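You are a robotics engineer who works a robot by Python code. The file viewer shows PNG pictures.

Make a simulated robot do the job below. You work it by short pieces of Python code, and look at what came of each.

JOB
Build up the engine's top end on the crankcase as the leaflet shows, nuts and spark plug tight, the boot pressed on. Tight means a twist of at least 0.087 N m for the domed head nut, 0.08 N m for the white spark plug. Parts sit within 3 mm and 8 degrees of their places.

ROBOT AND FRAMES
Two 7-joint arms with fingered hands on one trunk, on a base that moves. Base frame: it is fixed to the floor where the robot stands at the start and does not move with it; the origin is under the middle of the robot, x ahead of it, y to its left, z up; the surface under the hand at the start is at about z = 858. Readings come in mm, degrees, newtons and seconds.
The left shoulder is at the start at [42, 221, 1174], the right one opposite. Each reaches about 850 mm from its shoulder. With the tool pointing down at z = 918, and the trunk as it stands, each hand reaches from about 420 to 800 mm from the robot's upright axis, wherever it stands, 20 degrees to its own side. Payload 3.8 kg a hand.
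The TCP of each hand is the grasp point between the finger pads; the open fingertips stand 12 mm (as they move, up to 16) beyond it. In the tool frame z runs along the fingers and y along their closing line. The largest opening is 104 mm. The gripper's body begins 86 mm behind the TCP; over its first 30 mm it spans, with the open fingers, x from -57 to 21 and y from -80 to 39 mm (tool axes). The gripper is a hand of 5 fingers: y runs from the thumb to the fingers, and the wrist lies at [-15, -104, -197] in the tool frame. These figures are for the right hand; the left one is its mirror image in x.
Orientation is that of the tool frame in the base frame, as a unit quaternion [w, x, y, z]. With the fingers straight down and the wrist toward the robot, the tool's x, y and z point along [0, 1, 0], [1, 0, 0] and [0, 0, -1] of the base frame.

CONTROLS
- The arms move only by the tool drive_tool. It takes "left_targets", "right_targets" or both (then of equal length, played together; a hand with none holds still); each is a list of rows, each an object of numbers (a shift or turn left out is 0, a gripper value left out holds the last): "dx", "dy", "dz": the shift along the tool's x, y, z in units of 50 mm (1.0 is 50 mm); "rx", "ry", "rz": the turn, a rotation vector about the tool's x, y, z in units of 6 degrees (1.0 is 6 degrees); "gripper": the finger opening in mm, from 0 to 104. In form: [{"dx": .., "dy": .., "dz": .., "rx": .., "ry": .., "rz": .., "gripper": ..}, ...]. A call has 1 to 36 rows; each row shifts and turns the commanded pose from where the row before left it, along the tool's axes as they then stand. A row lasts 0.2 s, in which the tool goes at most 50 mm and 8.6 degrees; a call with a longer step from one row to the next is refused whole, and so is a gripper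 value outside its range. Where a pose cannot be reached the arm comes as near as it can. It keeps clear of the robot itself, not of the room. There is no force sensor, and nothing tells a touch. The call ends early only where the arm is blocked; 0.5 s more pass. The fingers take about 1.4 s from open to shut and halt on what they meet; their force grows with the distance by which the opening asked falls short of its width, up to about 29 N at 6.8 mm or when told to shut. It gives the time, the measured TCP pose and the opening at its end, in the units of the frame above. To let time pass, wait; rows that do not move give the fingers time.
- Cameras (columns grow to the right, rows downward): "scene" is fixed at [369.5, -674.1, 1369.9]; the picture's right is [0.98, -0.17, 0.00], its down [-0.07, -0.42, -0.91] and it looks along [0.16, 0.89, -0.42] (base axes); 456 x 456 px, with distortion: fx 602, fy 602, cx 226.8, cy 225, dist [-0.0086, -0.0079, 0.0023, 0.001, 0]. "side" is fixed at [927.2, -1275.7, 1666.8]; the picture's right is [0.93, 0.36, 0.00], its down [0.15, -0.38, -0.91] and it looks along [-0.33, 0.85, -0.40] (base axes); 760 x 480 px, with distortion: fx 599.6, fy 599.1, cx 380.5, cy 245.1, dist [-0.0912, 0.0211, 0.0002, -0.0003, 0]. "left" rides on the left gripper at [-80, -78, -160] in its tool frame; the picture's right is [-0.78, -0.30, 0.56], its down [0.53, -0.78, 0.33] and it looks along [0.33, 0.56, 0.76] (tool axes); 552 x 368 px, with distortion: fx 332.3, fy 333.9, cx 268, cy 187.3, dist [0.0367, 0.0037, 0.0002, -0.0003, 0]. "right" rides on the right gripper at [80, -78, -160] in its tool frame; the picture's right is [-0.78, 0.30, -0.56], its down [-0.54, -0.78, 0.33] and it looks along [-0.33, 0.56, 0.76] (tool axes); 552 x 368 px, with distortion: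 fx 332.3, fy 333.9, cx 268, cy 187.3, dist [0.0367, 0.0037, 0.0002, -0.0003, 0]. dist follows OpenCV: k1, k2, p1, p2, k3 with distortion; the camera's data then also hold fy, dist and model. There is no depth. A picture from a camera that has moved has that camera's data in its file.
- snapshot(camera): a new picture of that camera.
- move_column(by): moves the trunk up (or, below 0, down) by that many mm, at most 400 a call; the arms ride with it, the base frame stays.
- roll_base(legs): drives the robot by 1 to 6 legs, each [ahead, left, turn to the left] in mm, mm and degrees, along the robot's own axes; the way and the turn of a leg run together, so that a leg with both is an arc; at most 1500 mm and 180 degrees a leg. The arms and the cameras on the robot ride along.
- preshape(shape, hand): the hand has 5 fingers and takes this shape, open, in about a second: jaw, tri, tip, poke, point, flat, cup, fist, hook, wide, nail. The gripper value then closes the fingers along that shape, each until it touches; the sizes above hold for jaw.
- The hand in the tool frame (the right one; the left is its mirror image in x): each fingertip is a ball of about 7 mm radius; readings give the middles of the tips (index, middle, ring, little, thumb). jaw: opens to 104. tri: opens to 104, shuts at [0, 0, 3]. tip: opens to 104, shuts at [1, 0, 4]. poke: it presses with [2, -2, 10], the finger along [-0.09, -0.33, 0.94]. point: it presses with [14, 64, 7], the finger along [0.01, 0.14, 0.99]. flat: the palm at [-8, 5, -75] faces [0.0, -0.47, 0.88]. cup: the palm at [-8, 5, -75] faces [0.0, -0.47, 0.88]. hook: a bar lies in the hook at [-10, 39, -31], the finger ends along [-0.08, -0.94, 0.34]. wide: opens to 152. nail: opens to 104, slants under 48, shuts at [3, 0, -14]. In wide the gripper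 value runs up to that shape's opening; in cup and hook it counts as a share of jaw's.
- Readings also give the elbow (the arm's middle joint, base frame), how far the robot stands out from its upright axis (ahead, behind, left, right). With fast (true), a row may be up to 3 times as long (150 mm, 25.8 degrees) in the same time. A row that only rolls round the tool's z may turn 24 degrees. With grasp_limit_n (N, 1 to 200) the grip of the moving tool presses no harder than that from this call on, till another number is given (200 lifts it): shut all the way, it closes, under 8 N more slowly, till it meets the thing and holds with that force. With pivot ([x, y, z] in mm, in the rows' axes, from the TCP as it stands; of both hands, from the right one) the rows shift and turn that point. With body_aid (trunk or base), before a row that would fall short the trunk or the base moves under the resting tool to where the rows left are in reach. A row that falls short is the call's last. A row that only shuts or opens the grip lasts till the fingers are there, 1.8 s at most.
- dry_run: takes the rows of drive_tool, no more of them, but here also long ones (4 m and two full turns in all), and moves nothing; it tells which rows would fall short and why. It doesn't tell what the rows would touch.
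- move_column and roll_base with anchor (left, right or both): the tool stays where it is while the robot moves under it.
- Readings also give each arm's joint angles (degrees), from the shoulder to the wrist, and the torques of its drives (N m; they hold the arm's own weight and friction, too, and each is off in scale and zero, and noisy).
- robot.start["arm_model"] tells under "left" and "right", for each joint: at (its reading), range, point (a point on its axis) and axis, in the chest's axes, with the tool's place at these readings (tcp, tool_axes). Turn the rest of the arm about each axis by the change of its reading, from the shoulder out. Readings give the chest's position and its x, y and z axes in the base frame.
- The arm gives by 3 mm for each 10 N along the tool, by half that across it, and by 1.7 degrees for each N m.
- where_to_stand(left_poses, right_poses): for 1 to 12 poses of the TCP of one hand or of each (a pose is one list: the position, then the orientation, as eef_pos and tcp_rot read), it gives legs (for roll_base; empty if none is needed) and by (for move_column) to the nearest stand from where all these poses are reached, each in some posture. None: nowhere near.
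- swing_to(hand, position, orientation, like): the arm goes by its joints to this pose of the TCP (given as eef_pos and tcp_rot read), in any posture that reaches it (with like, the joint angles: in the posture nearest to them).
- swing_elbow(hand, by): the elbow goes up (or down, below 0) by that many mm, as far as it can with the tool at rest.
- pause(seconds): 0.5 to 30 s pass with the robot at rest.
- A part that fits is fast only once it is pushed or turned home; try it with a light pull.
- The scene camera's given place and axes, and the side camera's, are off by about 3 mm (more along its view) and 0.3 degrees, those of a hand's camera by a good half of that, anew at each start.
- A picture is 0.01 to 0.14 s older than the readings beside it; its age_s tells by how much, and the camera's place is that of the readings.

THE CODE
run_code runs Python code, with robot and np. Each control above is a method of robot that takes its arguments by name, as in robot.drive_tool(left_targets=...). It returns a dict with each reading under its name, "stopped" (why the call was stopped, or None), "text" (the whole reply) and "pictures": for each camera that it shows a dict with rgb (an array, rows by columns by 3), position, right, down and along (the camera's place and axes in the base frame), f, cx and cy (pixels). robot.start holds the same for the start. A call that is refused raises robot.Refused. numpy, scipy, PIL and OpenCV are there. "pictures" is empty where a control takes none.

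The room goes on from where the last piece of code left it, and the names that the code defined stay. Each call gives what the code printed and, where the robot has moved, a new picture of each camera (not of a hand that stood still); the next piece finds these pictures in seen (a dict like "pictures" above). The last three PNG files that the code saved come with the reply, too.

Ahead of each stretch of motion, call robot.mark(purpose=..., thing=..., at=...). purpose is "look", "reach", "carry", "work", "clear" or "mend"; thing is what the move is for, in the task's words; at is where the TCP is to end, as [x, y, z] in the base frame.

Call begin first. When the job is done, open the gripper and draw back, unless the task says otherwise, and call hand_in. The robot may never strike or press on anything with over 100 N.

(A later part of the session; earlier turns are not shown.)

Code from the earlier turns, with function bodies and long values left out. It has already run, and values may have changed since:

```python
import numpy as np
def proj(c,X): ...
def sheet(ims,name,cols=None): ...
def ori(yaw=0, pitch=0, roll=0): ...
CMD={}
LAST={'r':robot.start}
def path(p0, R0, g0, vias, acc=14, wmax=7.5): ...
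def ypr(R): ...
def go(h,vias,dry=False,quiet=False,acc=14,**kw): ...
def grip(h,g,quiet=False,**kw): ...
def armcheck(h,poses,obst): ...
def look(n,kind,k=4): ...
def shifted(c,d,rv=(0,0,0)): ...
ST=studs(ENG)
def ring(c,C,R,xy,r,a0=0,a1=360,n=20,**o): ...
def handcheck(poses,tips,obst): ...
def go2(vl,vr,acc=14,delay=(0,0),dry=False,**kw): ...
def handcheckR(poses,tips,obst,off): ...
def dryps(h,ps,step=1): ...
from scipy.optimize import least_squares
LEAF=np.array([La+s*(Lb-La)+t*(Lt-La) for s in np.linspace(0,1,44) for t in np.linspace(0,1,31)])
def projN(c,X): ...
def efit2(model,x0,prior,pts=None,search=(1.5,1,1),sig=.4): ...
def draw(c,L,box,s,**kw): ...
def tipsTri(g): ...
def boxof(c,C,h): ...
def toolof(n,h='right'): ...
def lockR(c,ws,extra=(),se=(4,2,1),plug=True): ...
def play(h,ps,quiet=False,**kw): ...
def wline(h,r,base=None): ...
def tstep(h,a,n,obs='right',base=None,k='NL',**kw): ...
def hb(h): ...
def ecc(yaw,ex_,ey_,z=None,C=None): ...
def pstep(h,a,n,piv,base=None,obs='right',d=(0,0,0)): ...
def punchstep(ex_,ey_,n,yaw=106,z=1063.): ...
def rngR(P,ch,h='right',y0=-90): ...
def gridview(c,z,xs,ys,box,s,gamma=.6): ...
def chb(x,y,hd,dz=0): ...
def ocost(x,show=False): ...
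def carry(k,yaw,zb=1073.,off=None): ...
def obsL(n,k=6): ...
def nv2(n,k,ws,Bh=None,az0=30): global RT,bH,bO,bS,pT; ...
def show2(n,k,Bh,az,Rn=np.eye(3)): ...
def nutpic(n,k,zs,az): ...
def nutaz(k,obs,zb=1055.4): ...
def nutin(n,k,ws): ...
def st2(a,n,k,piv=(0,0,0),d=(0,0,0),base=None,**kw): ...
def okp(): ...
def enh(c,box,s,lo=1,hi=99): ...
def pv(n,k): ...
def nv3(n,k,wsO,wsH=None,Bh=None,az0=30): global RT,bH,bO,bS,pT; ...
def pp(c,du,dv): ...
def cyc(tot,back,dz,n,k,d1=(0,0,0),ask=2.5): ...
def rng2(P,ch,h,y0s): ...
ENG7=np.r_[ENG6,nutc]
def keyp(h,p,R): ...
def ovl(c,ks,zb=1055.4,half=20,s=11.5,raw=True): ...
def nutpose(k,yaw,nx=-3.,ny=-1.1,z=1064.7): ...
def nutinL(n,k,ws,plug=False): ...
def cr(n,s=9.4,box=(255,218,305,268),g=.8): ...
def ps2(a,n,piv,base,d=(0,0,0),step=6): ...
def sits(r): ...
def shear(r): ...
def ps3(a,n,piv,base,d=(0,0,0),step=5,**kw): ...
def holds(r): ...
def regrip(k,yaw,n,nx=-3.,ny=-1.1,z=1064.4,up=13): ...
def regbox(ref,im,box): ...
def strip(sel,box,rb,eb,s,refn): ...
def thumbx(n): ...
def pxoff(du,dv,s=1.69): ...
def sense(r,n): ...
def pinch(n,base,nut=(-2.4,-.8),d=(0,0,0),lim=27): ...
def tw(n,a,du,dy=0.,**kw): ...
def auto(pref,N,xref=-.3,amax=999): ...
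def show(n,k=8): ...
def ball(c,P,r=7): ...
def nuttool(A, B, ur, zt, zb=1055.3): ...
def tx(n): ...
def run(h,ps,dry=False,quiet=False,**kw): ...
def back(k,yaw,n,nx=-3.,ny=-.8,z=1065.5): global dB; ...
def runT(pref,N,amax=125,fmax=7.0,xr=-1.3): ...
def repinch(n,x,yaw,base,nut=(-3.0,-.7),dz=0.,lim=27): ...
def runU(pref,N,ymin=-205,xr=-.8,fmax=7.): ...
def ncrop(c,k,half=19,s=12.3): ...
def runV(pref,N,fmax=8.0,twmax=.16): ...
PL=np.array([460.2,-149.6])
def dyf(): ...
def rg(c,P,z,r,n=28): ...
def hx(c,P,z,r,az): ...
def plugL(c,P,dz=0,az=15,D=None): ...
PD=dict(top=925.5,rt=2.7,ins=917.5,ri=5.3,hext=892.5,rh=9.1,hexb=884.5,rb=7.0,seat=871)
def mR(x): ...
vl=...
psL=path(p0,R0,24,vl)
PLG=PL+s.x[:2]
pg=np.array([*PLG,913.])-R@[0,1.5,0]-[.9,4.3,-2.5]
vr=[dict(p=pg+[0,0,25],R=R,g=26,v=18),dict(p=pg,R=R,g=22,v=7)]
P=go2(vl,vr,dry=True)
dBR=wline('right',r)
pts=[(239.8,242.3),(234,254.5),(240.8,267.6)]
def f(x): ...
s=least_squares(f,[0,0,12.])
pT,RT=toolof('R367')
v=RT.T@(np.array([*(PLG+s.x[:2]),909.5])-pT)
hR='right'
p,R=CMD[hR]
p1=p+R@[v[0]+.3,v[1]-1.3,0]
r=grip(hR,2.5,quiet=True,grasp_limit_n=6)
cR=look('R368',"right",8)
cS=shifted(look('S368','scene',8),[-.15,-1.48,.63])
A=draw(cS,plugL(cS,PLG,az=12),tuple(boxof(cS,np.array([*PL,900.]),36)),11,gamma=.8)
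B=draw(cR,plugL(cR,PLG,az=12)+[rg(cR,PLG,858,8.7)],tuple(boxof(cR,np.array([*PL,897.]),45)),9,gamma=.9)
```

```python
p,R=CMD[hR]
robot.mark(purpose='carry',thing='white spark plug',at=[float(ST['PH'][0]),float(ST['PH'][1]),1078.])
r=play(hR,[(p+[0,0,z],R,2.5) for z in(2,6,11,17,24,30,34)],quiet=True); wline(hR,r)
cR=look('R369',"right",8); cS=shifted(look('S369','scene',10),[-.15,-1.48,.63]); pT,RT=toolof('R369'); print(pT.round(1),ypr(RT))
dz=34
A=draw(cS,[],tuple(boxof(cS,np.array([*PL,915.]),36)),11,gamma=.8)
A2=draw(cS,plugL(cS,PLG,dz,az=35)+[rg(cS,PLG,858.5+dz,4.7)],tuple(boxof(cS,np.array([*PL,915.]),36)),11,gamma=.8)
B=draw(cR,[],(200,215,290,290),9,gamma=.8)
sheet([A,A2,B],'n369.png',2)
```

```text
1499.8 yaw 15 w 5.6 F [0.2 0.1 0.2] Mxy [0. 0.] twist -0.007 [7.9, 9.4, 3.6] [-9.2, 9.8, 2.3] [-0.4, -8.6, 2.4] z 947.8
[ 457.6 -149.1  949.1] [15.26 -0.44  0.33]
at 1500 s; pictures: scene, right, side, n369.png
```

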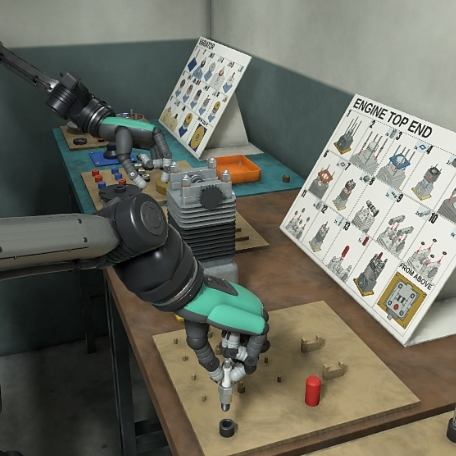

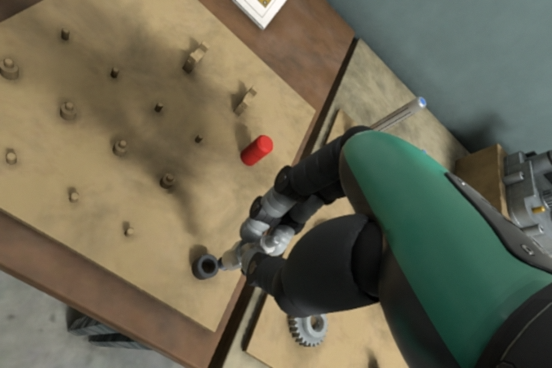

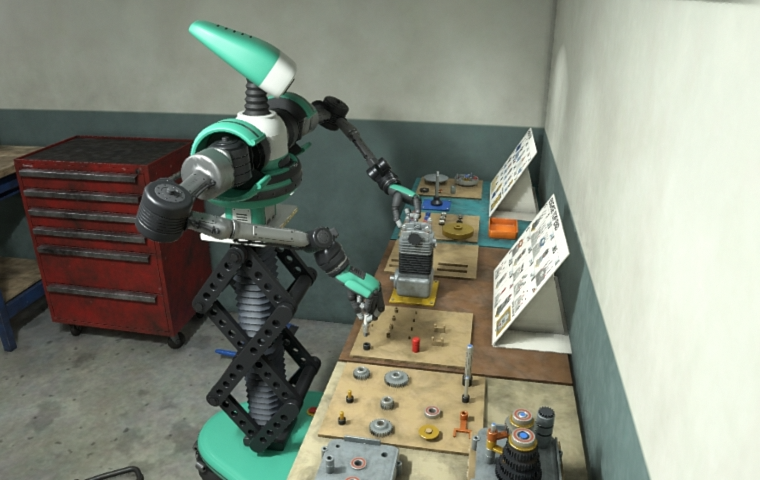

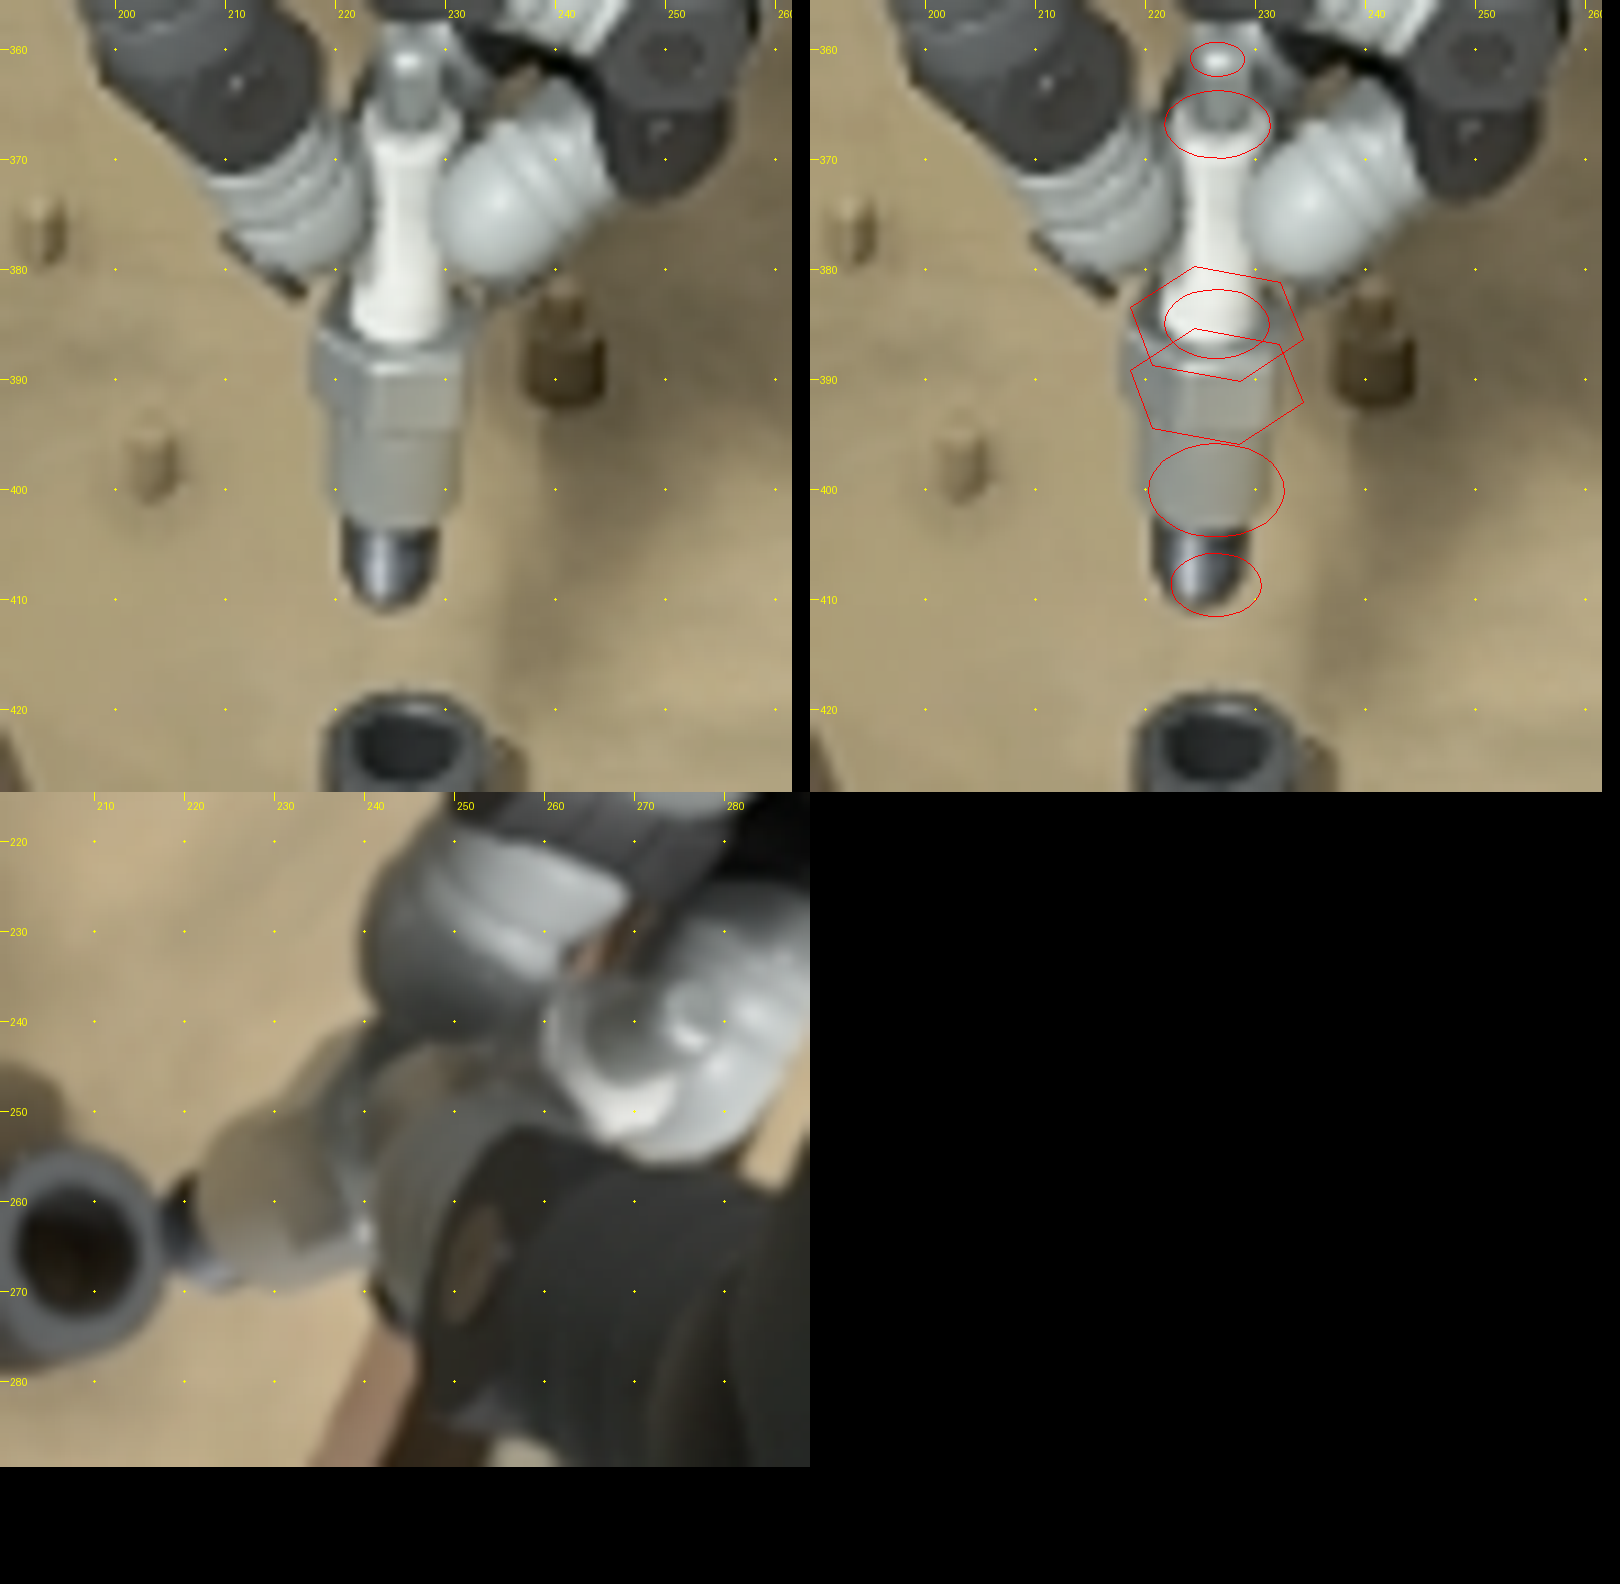

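```python
p,R=CMD[hR]; R2=ori(56,0); ph=np.array([*ST['PH'],1133.])-R2@[0,0,0]-[.5,3.5,-1]
vias=[dict(p=np.array([455,-120,1030.]),R=ori(22,0),g=2.5,v=24),dict(p=np.array([450,20,1135.]),R=ori(42,0),g=2.5,v=28),dict(p=ph,R=R2,g=2.5,v=22)]
ps=path(p,R,2.5,vias,8); print(len(ps),dryps(hR,ps)[:300])
tipP=np.array([q[0]+q[1]@[0,0,55] for q in ps]); print('tip clearance',np.sqrt(((tipP[:,None]-ENG7[None,::3])**2).sum(-1)).min().round(1))
print(handcheckR(ps,tipsTri(5),ENG7,np.array([0,3,0.]))); armcheck(hR,ps,np.r_[ENG7,LEAF])
r=play(hR,ps); wline(hR,r)
cR=look('R370',"right",8); cS=shifted(look('S370','scene',10),[-.15,-1.48,.63]); cL=look('L370','left',8)
M=np.array([*ST['PH'],1090.])
sheet([draw(cS,[],tuple(boxof(cS,M,40)),9.5,gamma=.8),draw(cL,[],tuple(boxof(cL,M-[0,0,10],85)),4.5,gamma=.8),draw(cR,[],(170,205,290,300),6.5,gamma=.8)],'n370.png',2)
```

```text
20 every row is in reach
right fingertips at the last pose, as now bent (base frame): [[442.0, 187.0, 1131.0], [457.0, 179.0, 1132.0], [462.0, 157.0, 1200.0], [472.0, 150.0, 1205.0], [439.0, 169.0, 1133.0]]
tip clearance 11.1
(np.float64(52.8), 16, 2, array([ 449.,  146., 1070.]))
{'fore': 229, 'wrist': 165, 'cam': 219, 'upper': 401} q [ 108.   42.  -97.  119.  -99.   57. -141.] e 0.1
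right t 1504.3 cmd [ 446.77  171.09 1134.  ] read-cmd [-4.57  3.71  0.8 ] rot [0.61 0.05 0.54] ypr [56.53 -0.48  0.38] w 5.6 stop None
   q [106.3, 41.5, -95.0, 119.5, -100.5, 57.6, -141.2] tq [11.91, -1.36, 6.8, -2.03, -0.36, -0.55, -0.04] chest [18.2, 84.8, 1277.5]
   tips [[7.6, 8.7, 3.4], [-9.2, 9.8, 2.3], [-24.9, -4.0, -65.4], [-37.2, -4.9, -70.4], [0.2, -8.5, 3.7]]
1504.3 yaw 57 w 5.6 F [-0.2 -1.1 -1.9] Mxy [-0. -0.] twist 0.064 [7.6, 8.7, 3.4] [-9.2, 9.8, 2.3] [0.2, -8.5, 3.7] z 1134.8
at 1504 s; pictures: scene, right, side, n370.png
```

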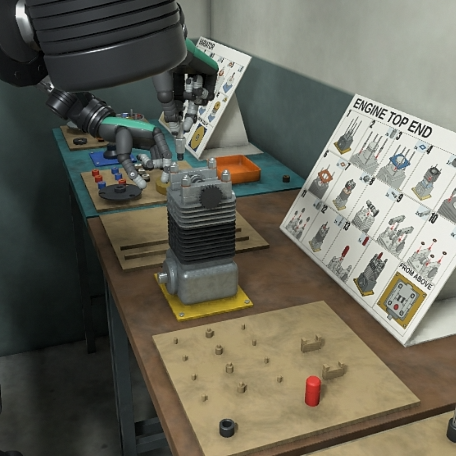

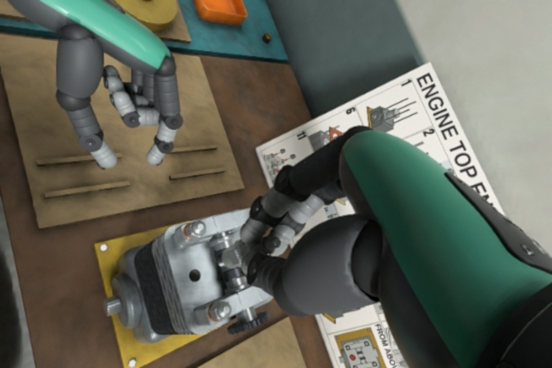

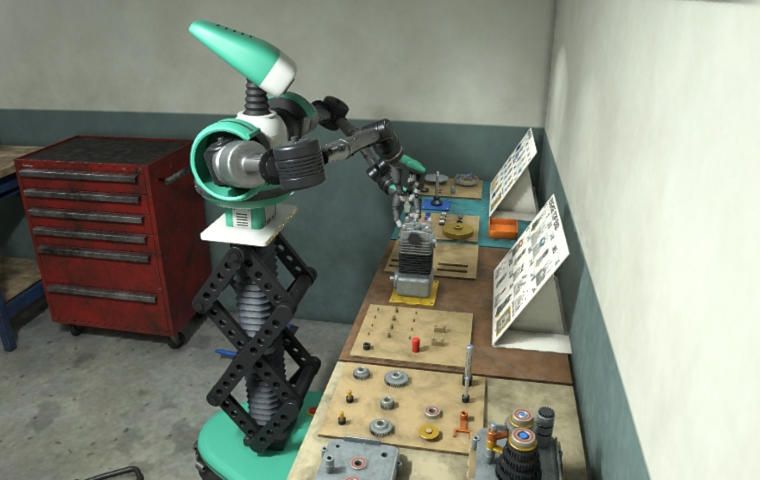

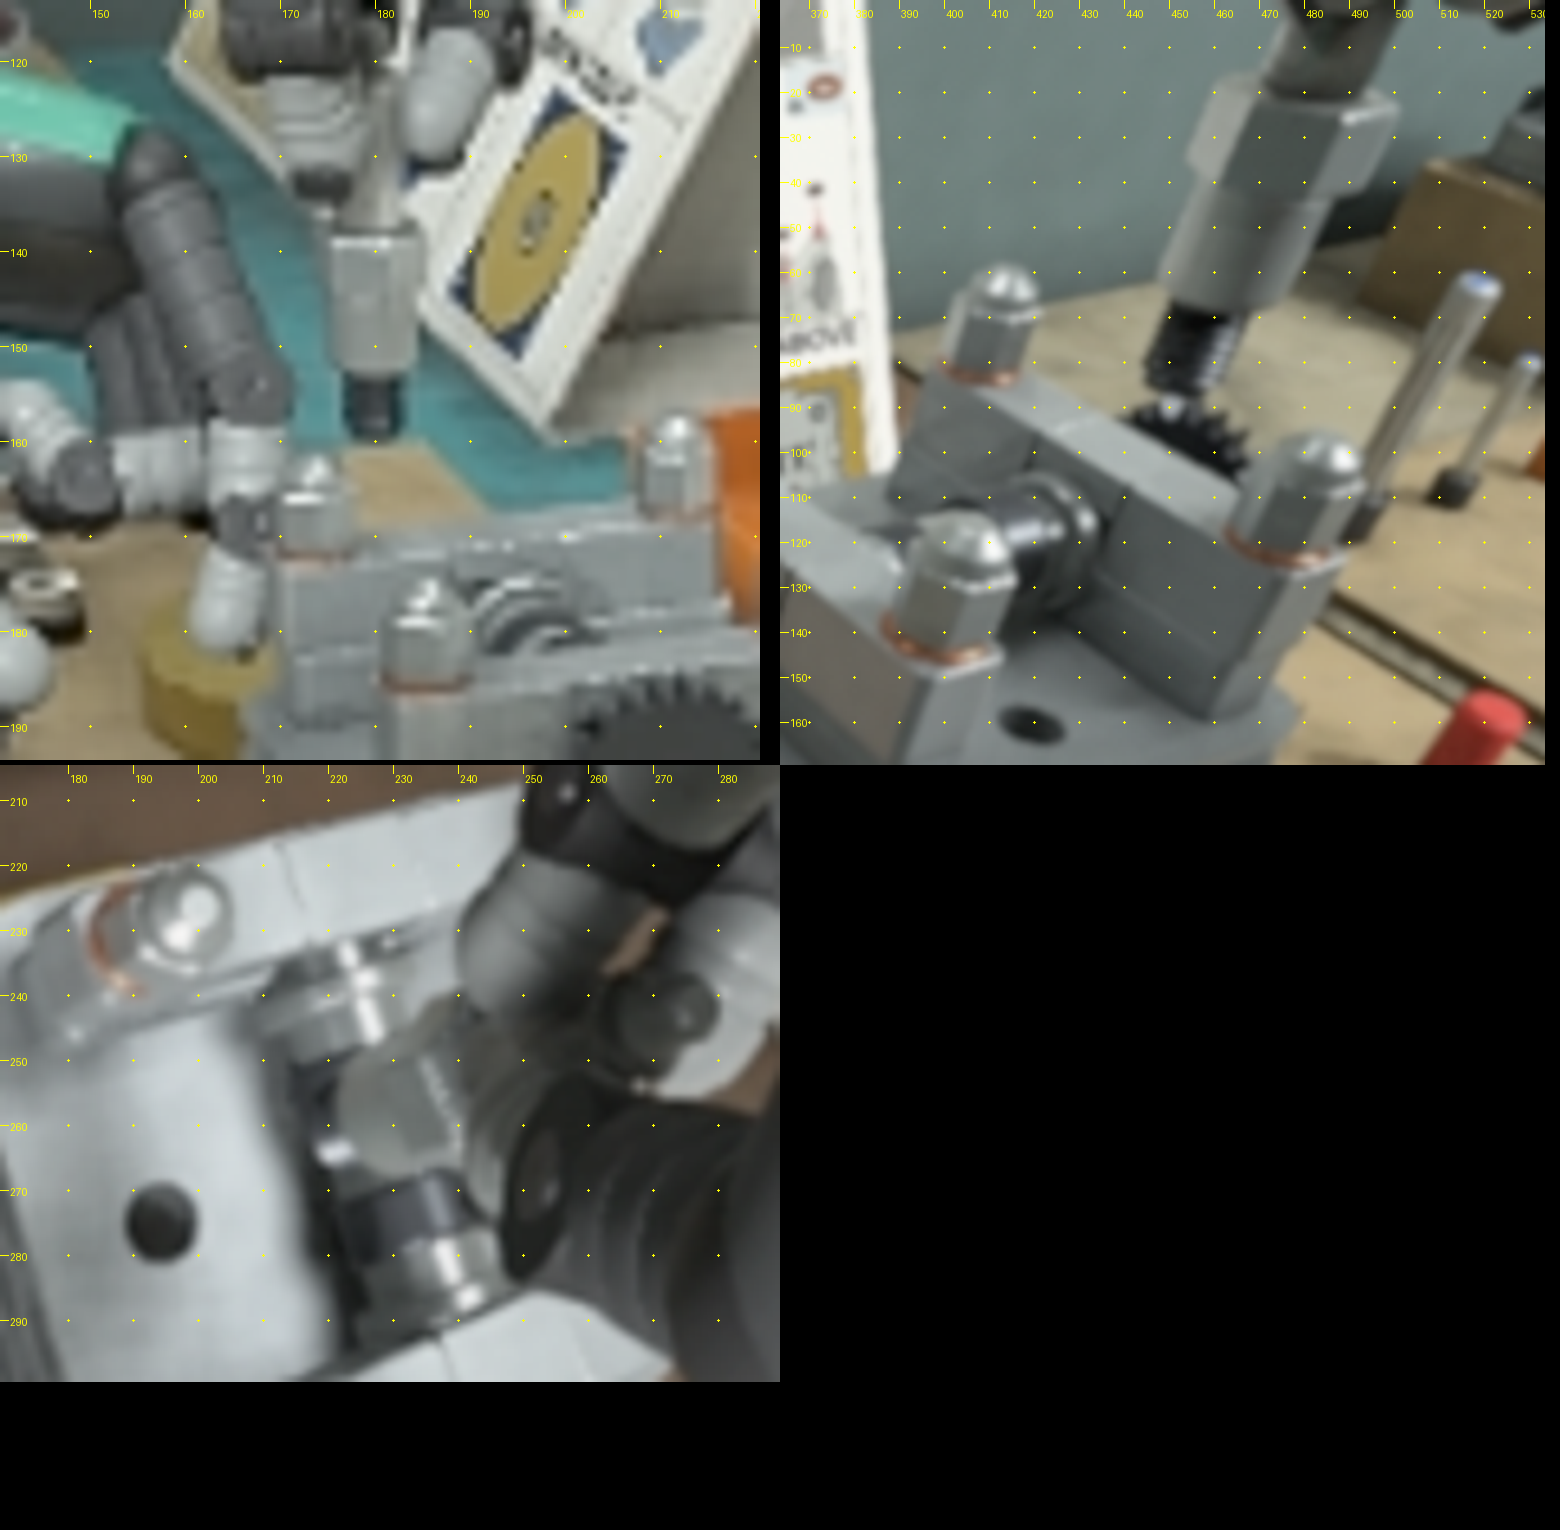

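```python
def cylS(c,A,u,s0,s1,r,n=7,sides=(1,-1)):
    mid=A+u*(s0+s1)/2; v=c['position']-mid; v-=u*(v@u); d=np.linalg.norm(v); v/=d; nn=np.cross(u,v); k=r/d
    return [(c,A+np.linspace(s0,s1,n)[:,None]*u+r*(sg*np.sqrt(1-k*k)*nn+k*v)) for sg in sides]
def arcS(c,A,u,s,r,half=60,n=9,back=False):
    C=A+u*s; v=c['position']-C; v-=u*(v@u); v/=np.linalg.norm(v); v*=(-1 if back else 1); nn=np.cross(u,v); t=np.radians(np.linspace(-half,half,n))
    return (c,C+r*(np.cos(t)[:,None]*v+np.sin(t)[:,None]*nn))
def axis(x): u=np.array([np.tan(np.radians(x[3])),np.tan(np.radians(x[4])),1]); return np.array(x[:3]),u/np.linalg.norm(u)
# s=0 at the seat (bottom of the body)
def plugfull(c,x,az=0):
    A,u=axis(x); L=cylS(c,A,u,-11.5,0,5.)+cylS(c,A,u,0,13.5,7.)+cylS(c,A,u,21.5,46.5,5.3)+[arcS(c,A,u,-11.5,5.,90),arcS(c,A,u,0,7.,90),arcS(c,A,u,46.5,5.3,180,20),arcS(c,A,u,54.5,2.7,180,14),arcS(c,A,u,21.5,5.3,90)]
    return L
HOLE=np.array([*ST['PH'],1026.3])
def lockO(c):
    def m(x):
        b=shifted(c,x[:3],x[3:6]); L=[ring(b,HOLE,np.eye(3),(0,0),4.8)]
        for k in('NL','NR','FR','FL'): L.append(arcS(b,np.array([*ST[k],1053.6]),np.array([0,0,1.]),0,7.,55))
        return L
    x=efit2(m,np.zeros(6),[2,2,2,.12,.12,.12],search=(4,2,1)); b=shifted(c,x[:3],x[3:6]); return b,[(b,l[1]) for l in m(x)]
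bL,LL=lockO(cL); bR,LR=lockR(cR,['NL','NR'])
pT,RT=toolof('R370'); pT=pT+bR['position']-cR['position']; print(pT.round(1),(pT-CMD[hR][0]).round(1))
x0=[pT[0],pT[1],pT[2]-42,0,0]
sheet([draw(bL,LL+plugfull(bL,x0),tuple(boxof(bL,M-[0,0,10],85)),5.5,gamma=.8),draw(cS,plugfull(cS,x0)+[rg(cS,ST[k],1054.3,7) for k in('NL','NR','FL')],tuple(boxof(cS,M,40)),11.5,gamma=.8),draw(bR,LR+plugfull(bR,x0),(170,205,290,330),7.5,gamma=.8)],'n370b.png',2)
```

```text
fit [1.5  0.68 0.89 0.02 0.02 0.03] sd [0.76 0.71 0.73 0.1  0.11 0.12]
 line res [0.01, -0.28, -0.01, -0.12, 0.16]
fit [ 1.05 -0.2   0.09 -0.    0.01  0.01] sd [0.79 0.6  1.35 0.11 0.12 0.12]
 line res [-0.08, -0.27, -0.18]
[ 443.7  174.5 1135.4] [-3.1  3.4  1.4]
at 1504 s; pictures: n370b.png
```

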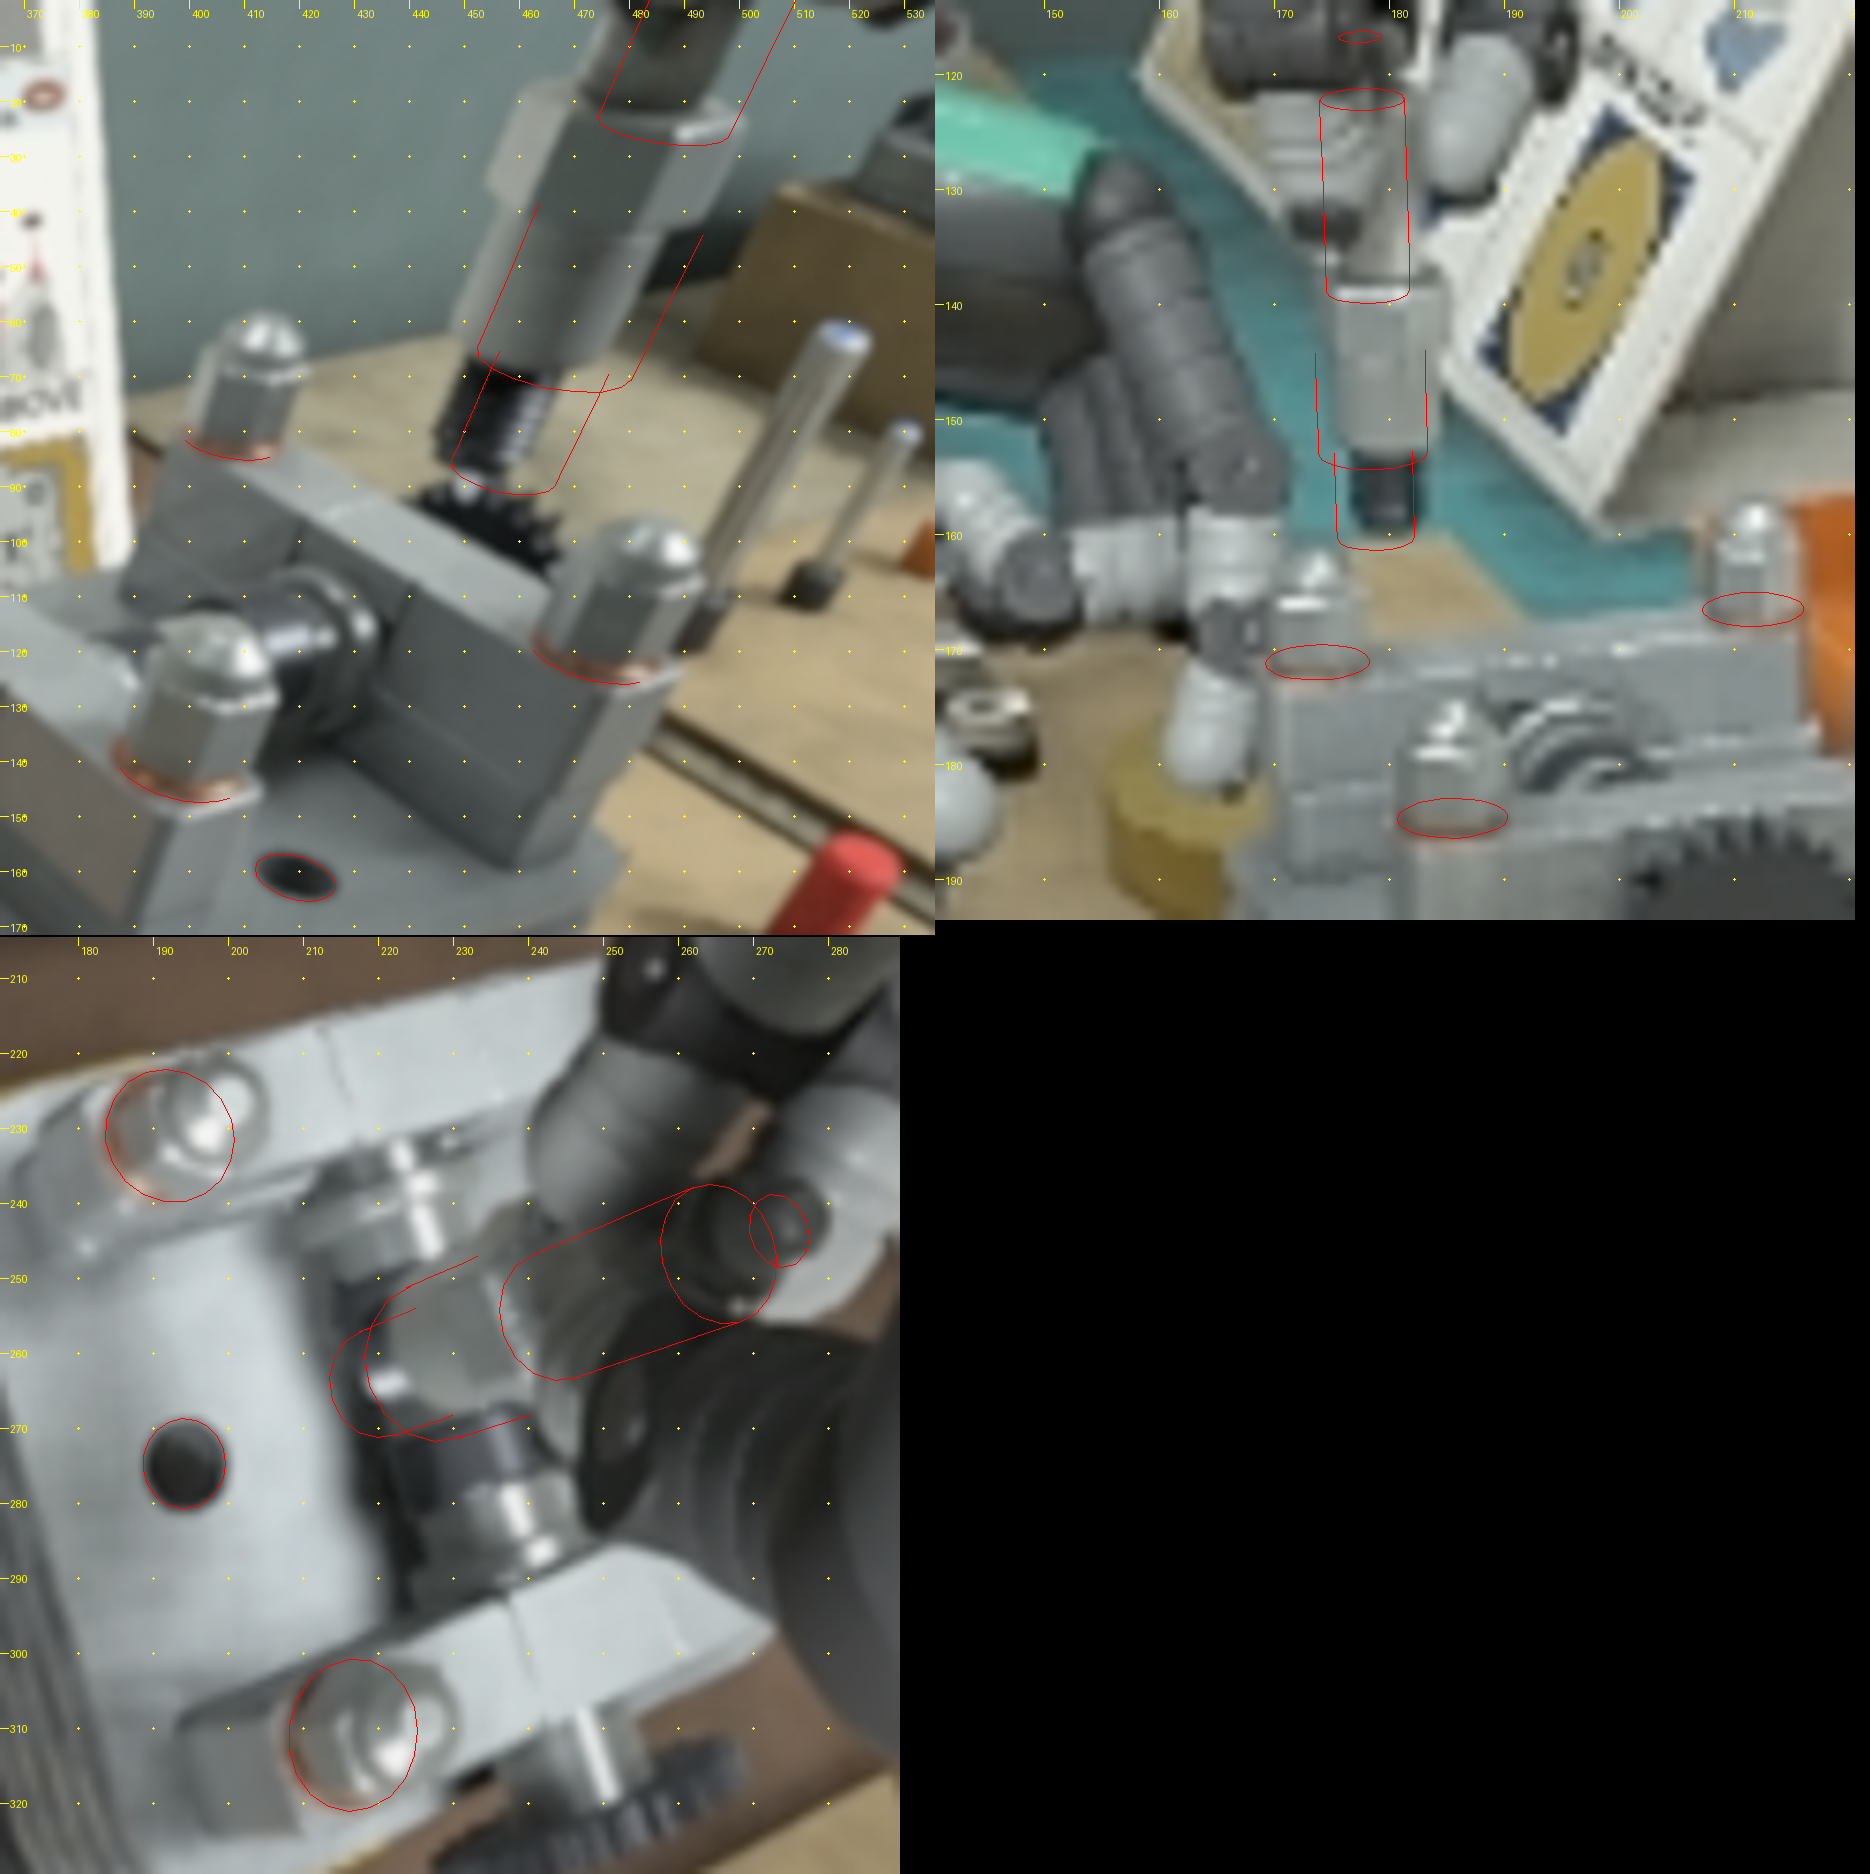

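```python
def plugfit(x0,bL,cS,bR,search=(2,1.5,1),sc=True,rr=True,thr=True,ins=True):
    def m(x):
        A,u=axis(x); rb,rt=x[5],x[6]; L=[]
        L+=cylS(bL,A,u,1,12,rb)+[arcS(bL,A,u,0,rb,55)]
        if thr: L+=cylS(bL,A,u,-8,-2,rt)
        if ins: L+=cylS(bL,A,u,23,27.5,5.3)
        if sc: L+=cylS(cS,A,u,1,9,rb)+(cylS(cS,A,u,-8,-3,rt)+[arcS(cS,A,u,0,rb,35)] if thr else [])
        if rr: L+=[arcS(bR,A,u,0,rb,75),arcS(bR,A,u,54.5,2.7,90,back=True)]
        return L
    x=efit2(m,x0,[4,4,4,3,3,.3,.3],search=search); A,u=axis(x); print('tip',(A-11.5*u-HOLE).round(1),'grip',(A+38*u-HOLE).round(1),'tilt',x[3:5].round(1)); return x,m(x)
cS2=dict(cS,cx=cS['cx']-.3)
x,Lm=plugfit([446.3,175,1094.7,0,0,7,4.7],bL,cS2,bR)
def sel(L,c): return [(l[0],l[1]) for l in L if l[0] is c]
sheet([draw(bL,sel(Lm,bL),(425,0,520,100),9,gamma=.8),draw(cS2,sel(Lm,cS2),(160,120,200,165),20,gamma=.8),draw(bR,sel(Lm,bR),(205,225,290,280),10,gamma=.7)],'n370c.png',2)
print('grip in tool',(RT.T@(axis(x)[0]+38*axis(x)[1]-pT)).round(1))
```

```text
fit [ 445.82  176.62 1094.59   -0.87   -1.41    7.16    4.64] sd [0.14 0.15 0.15 0.27 0.26 0.09 0.09]
 line res [0.38, 0.46, -0.11, -0.26, -0.26, None, -0.33, -0.19, 0.17, -0.06, 0.08, 0.19, 0.11, -0.08]
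tip [-1.3  2.3 56.8] grip [ -2.    1.1 106.3] tilt [-0.9 -1.4]
grip in tool [-0.7  1.8  2.8]
at 1504 s; pictures: n370c.png
```

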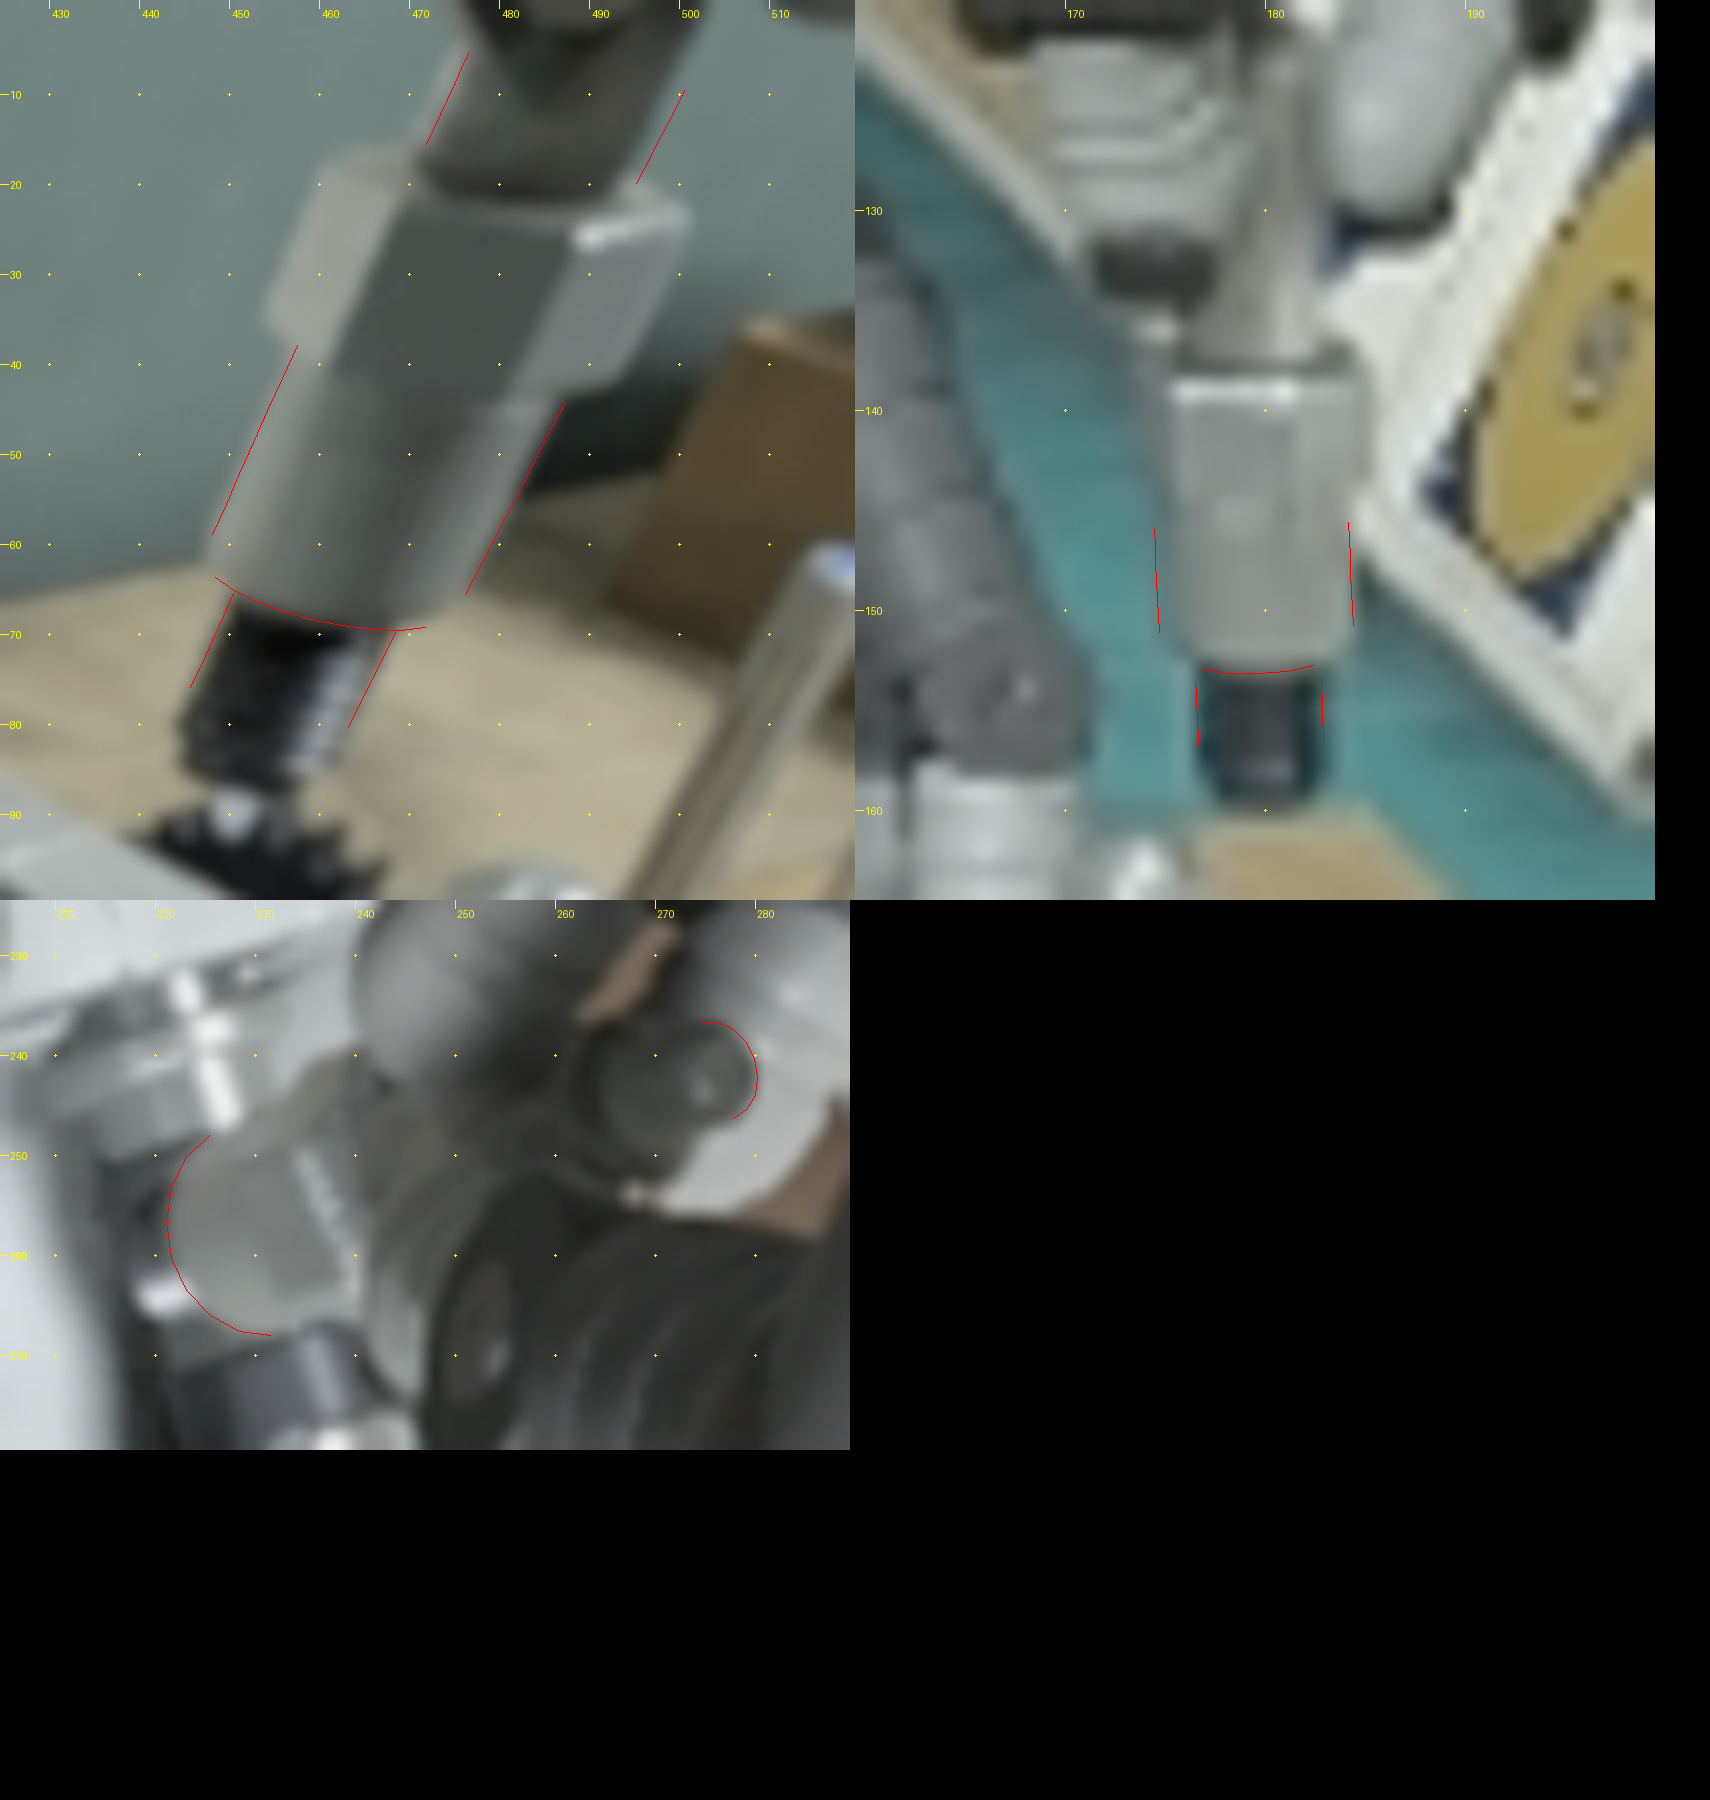

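```python
p,R=CMD[hR]; p1=p+[1.3,-2.3,-52]
r=go(hR,[dict(p=p+[1.3,-2.3,-20],v=12),dict(p=p1,v=9)],quiet=True,acc=6); wline(hR,r)
def plook(n,x0,**kw):
    global bL,bR,cS2,pT,RT
    cR=look('R%s'%n,"right",6); cS=shifted(look('S%s'%n,'scene',8),[-.15,-1.48,.63]); cL=look('L%s'%n,'left',6); cS2=dict(cS,cx=cS['cx']-.3)
    return cL,cS2,cR
cL,cS2,cR=plook('371',None)
M=np.array([*ST['PH'],1050.])
x0=x+[1.3,-2.3,-52,0,0,0,0]
bL,LL=lockO(cL)
sheet([draw(bL,LL+plugfull(bL,x0),tuple(boxof(bL,M,55)),8,gamma=.8),draw(cS2,plugfull(cS2,x0),tuple(boxof(cS2,M+[0,0,15],30)),14,gamma=.8),draw(cR,[],(190,190,300,330),6.5,gamma=.8)],'n371.png',2)
```

```text
1506.2 yaw 57 w 4.6 F [ 0.3  0.5 -0.1] Mxy [-0.   -0.01] twist 0.036 [7.6, 8.7, 3.4] [-9.2, 9.8, 2.3] [0.2, -8.5, 3.7] z 1083.6
fit [ 1.83  0.16  0.54  0.04 -0.01  0.01] sd [0.76 0.7  0.75 0.11 0.1  0.11]
 line res [0.03, -0.19, 0.07, -0.09, 0.02]
at 1506 s; pictures: scene, right, side, n371.png
```

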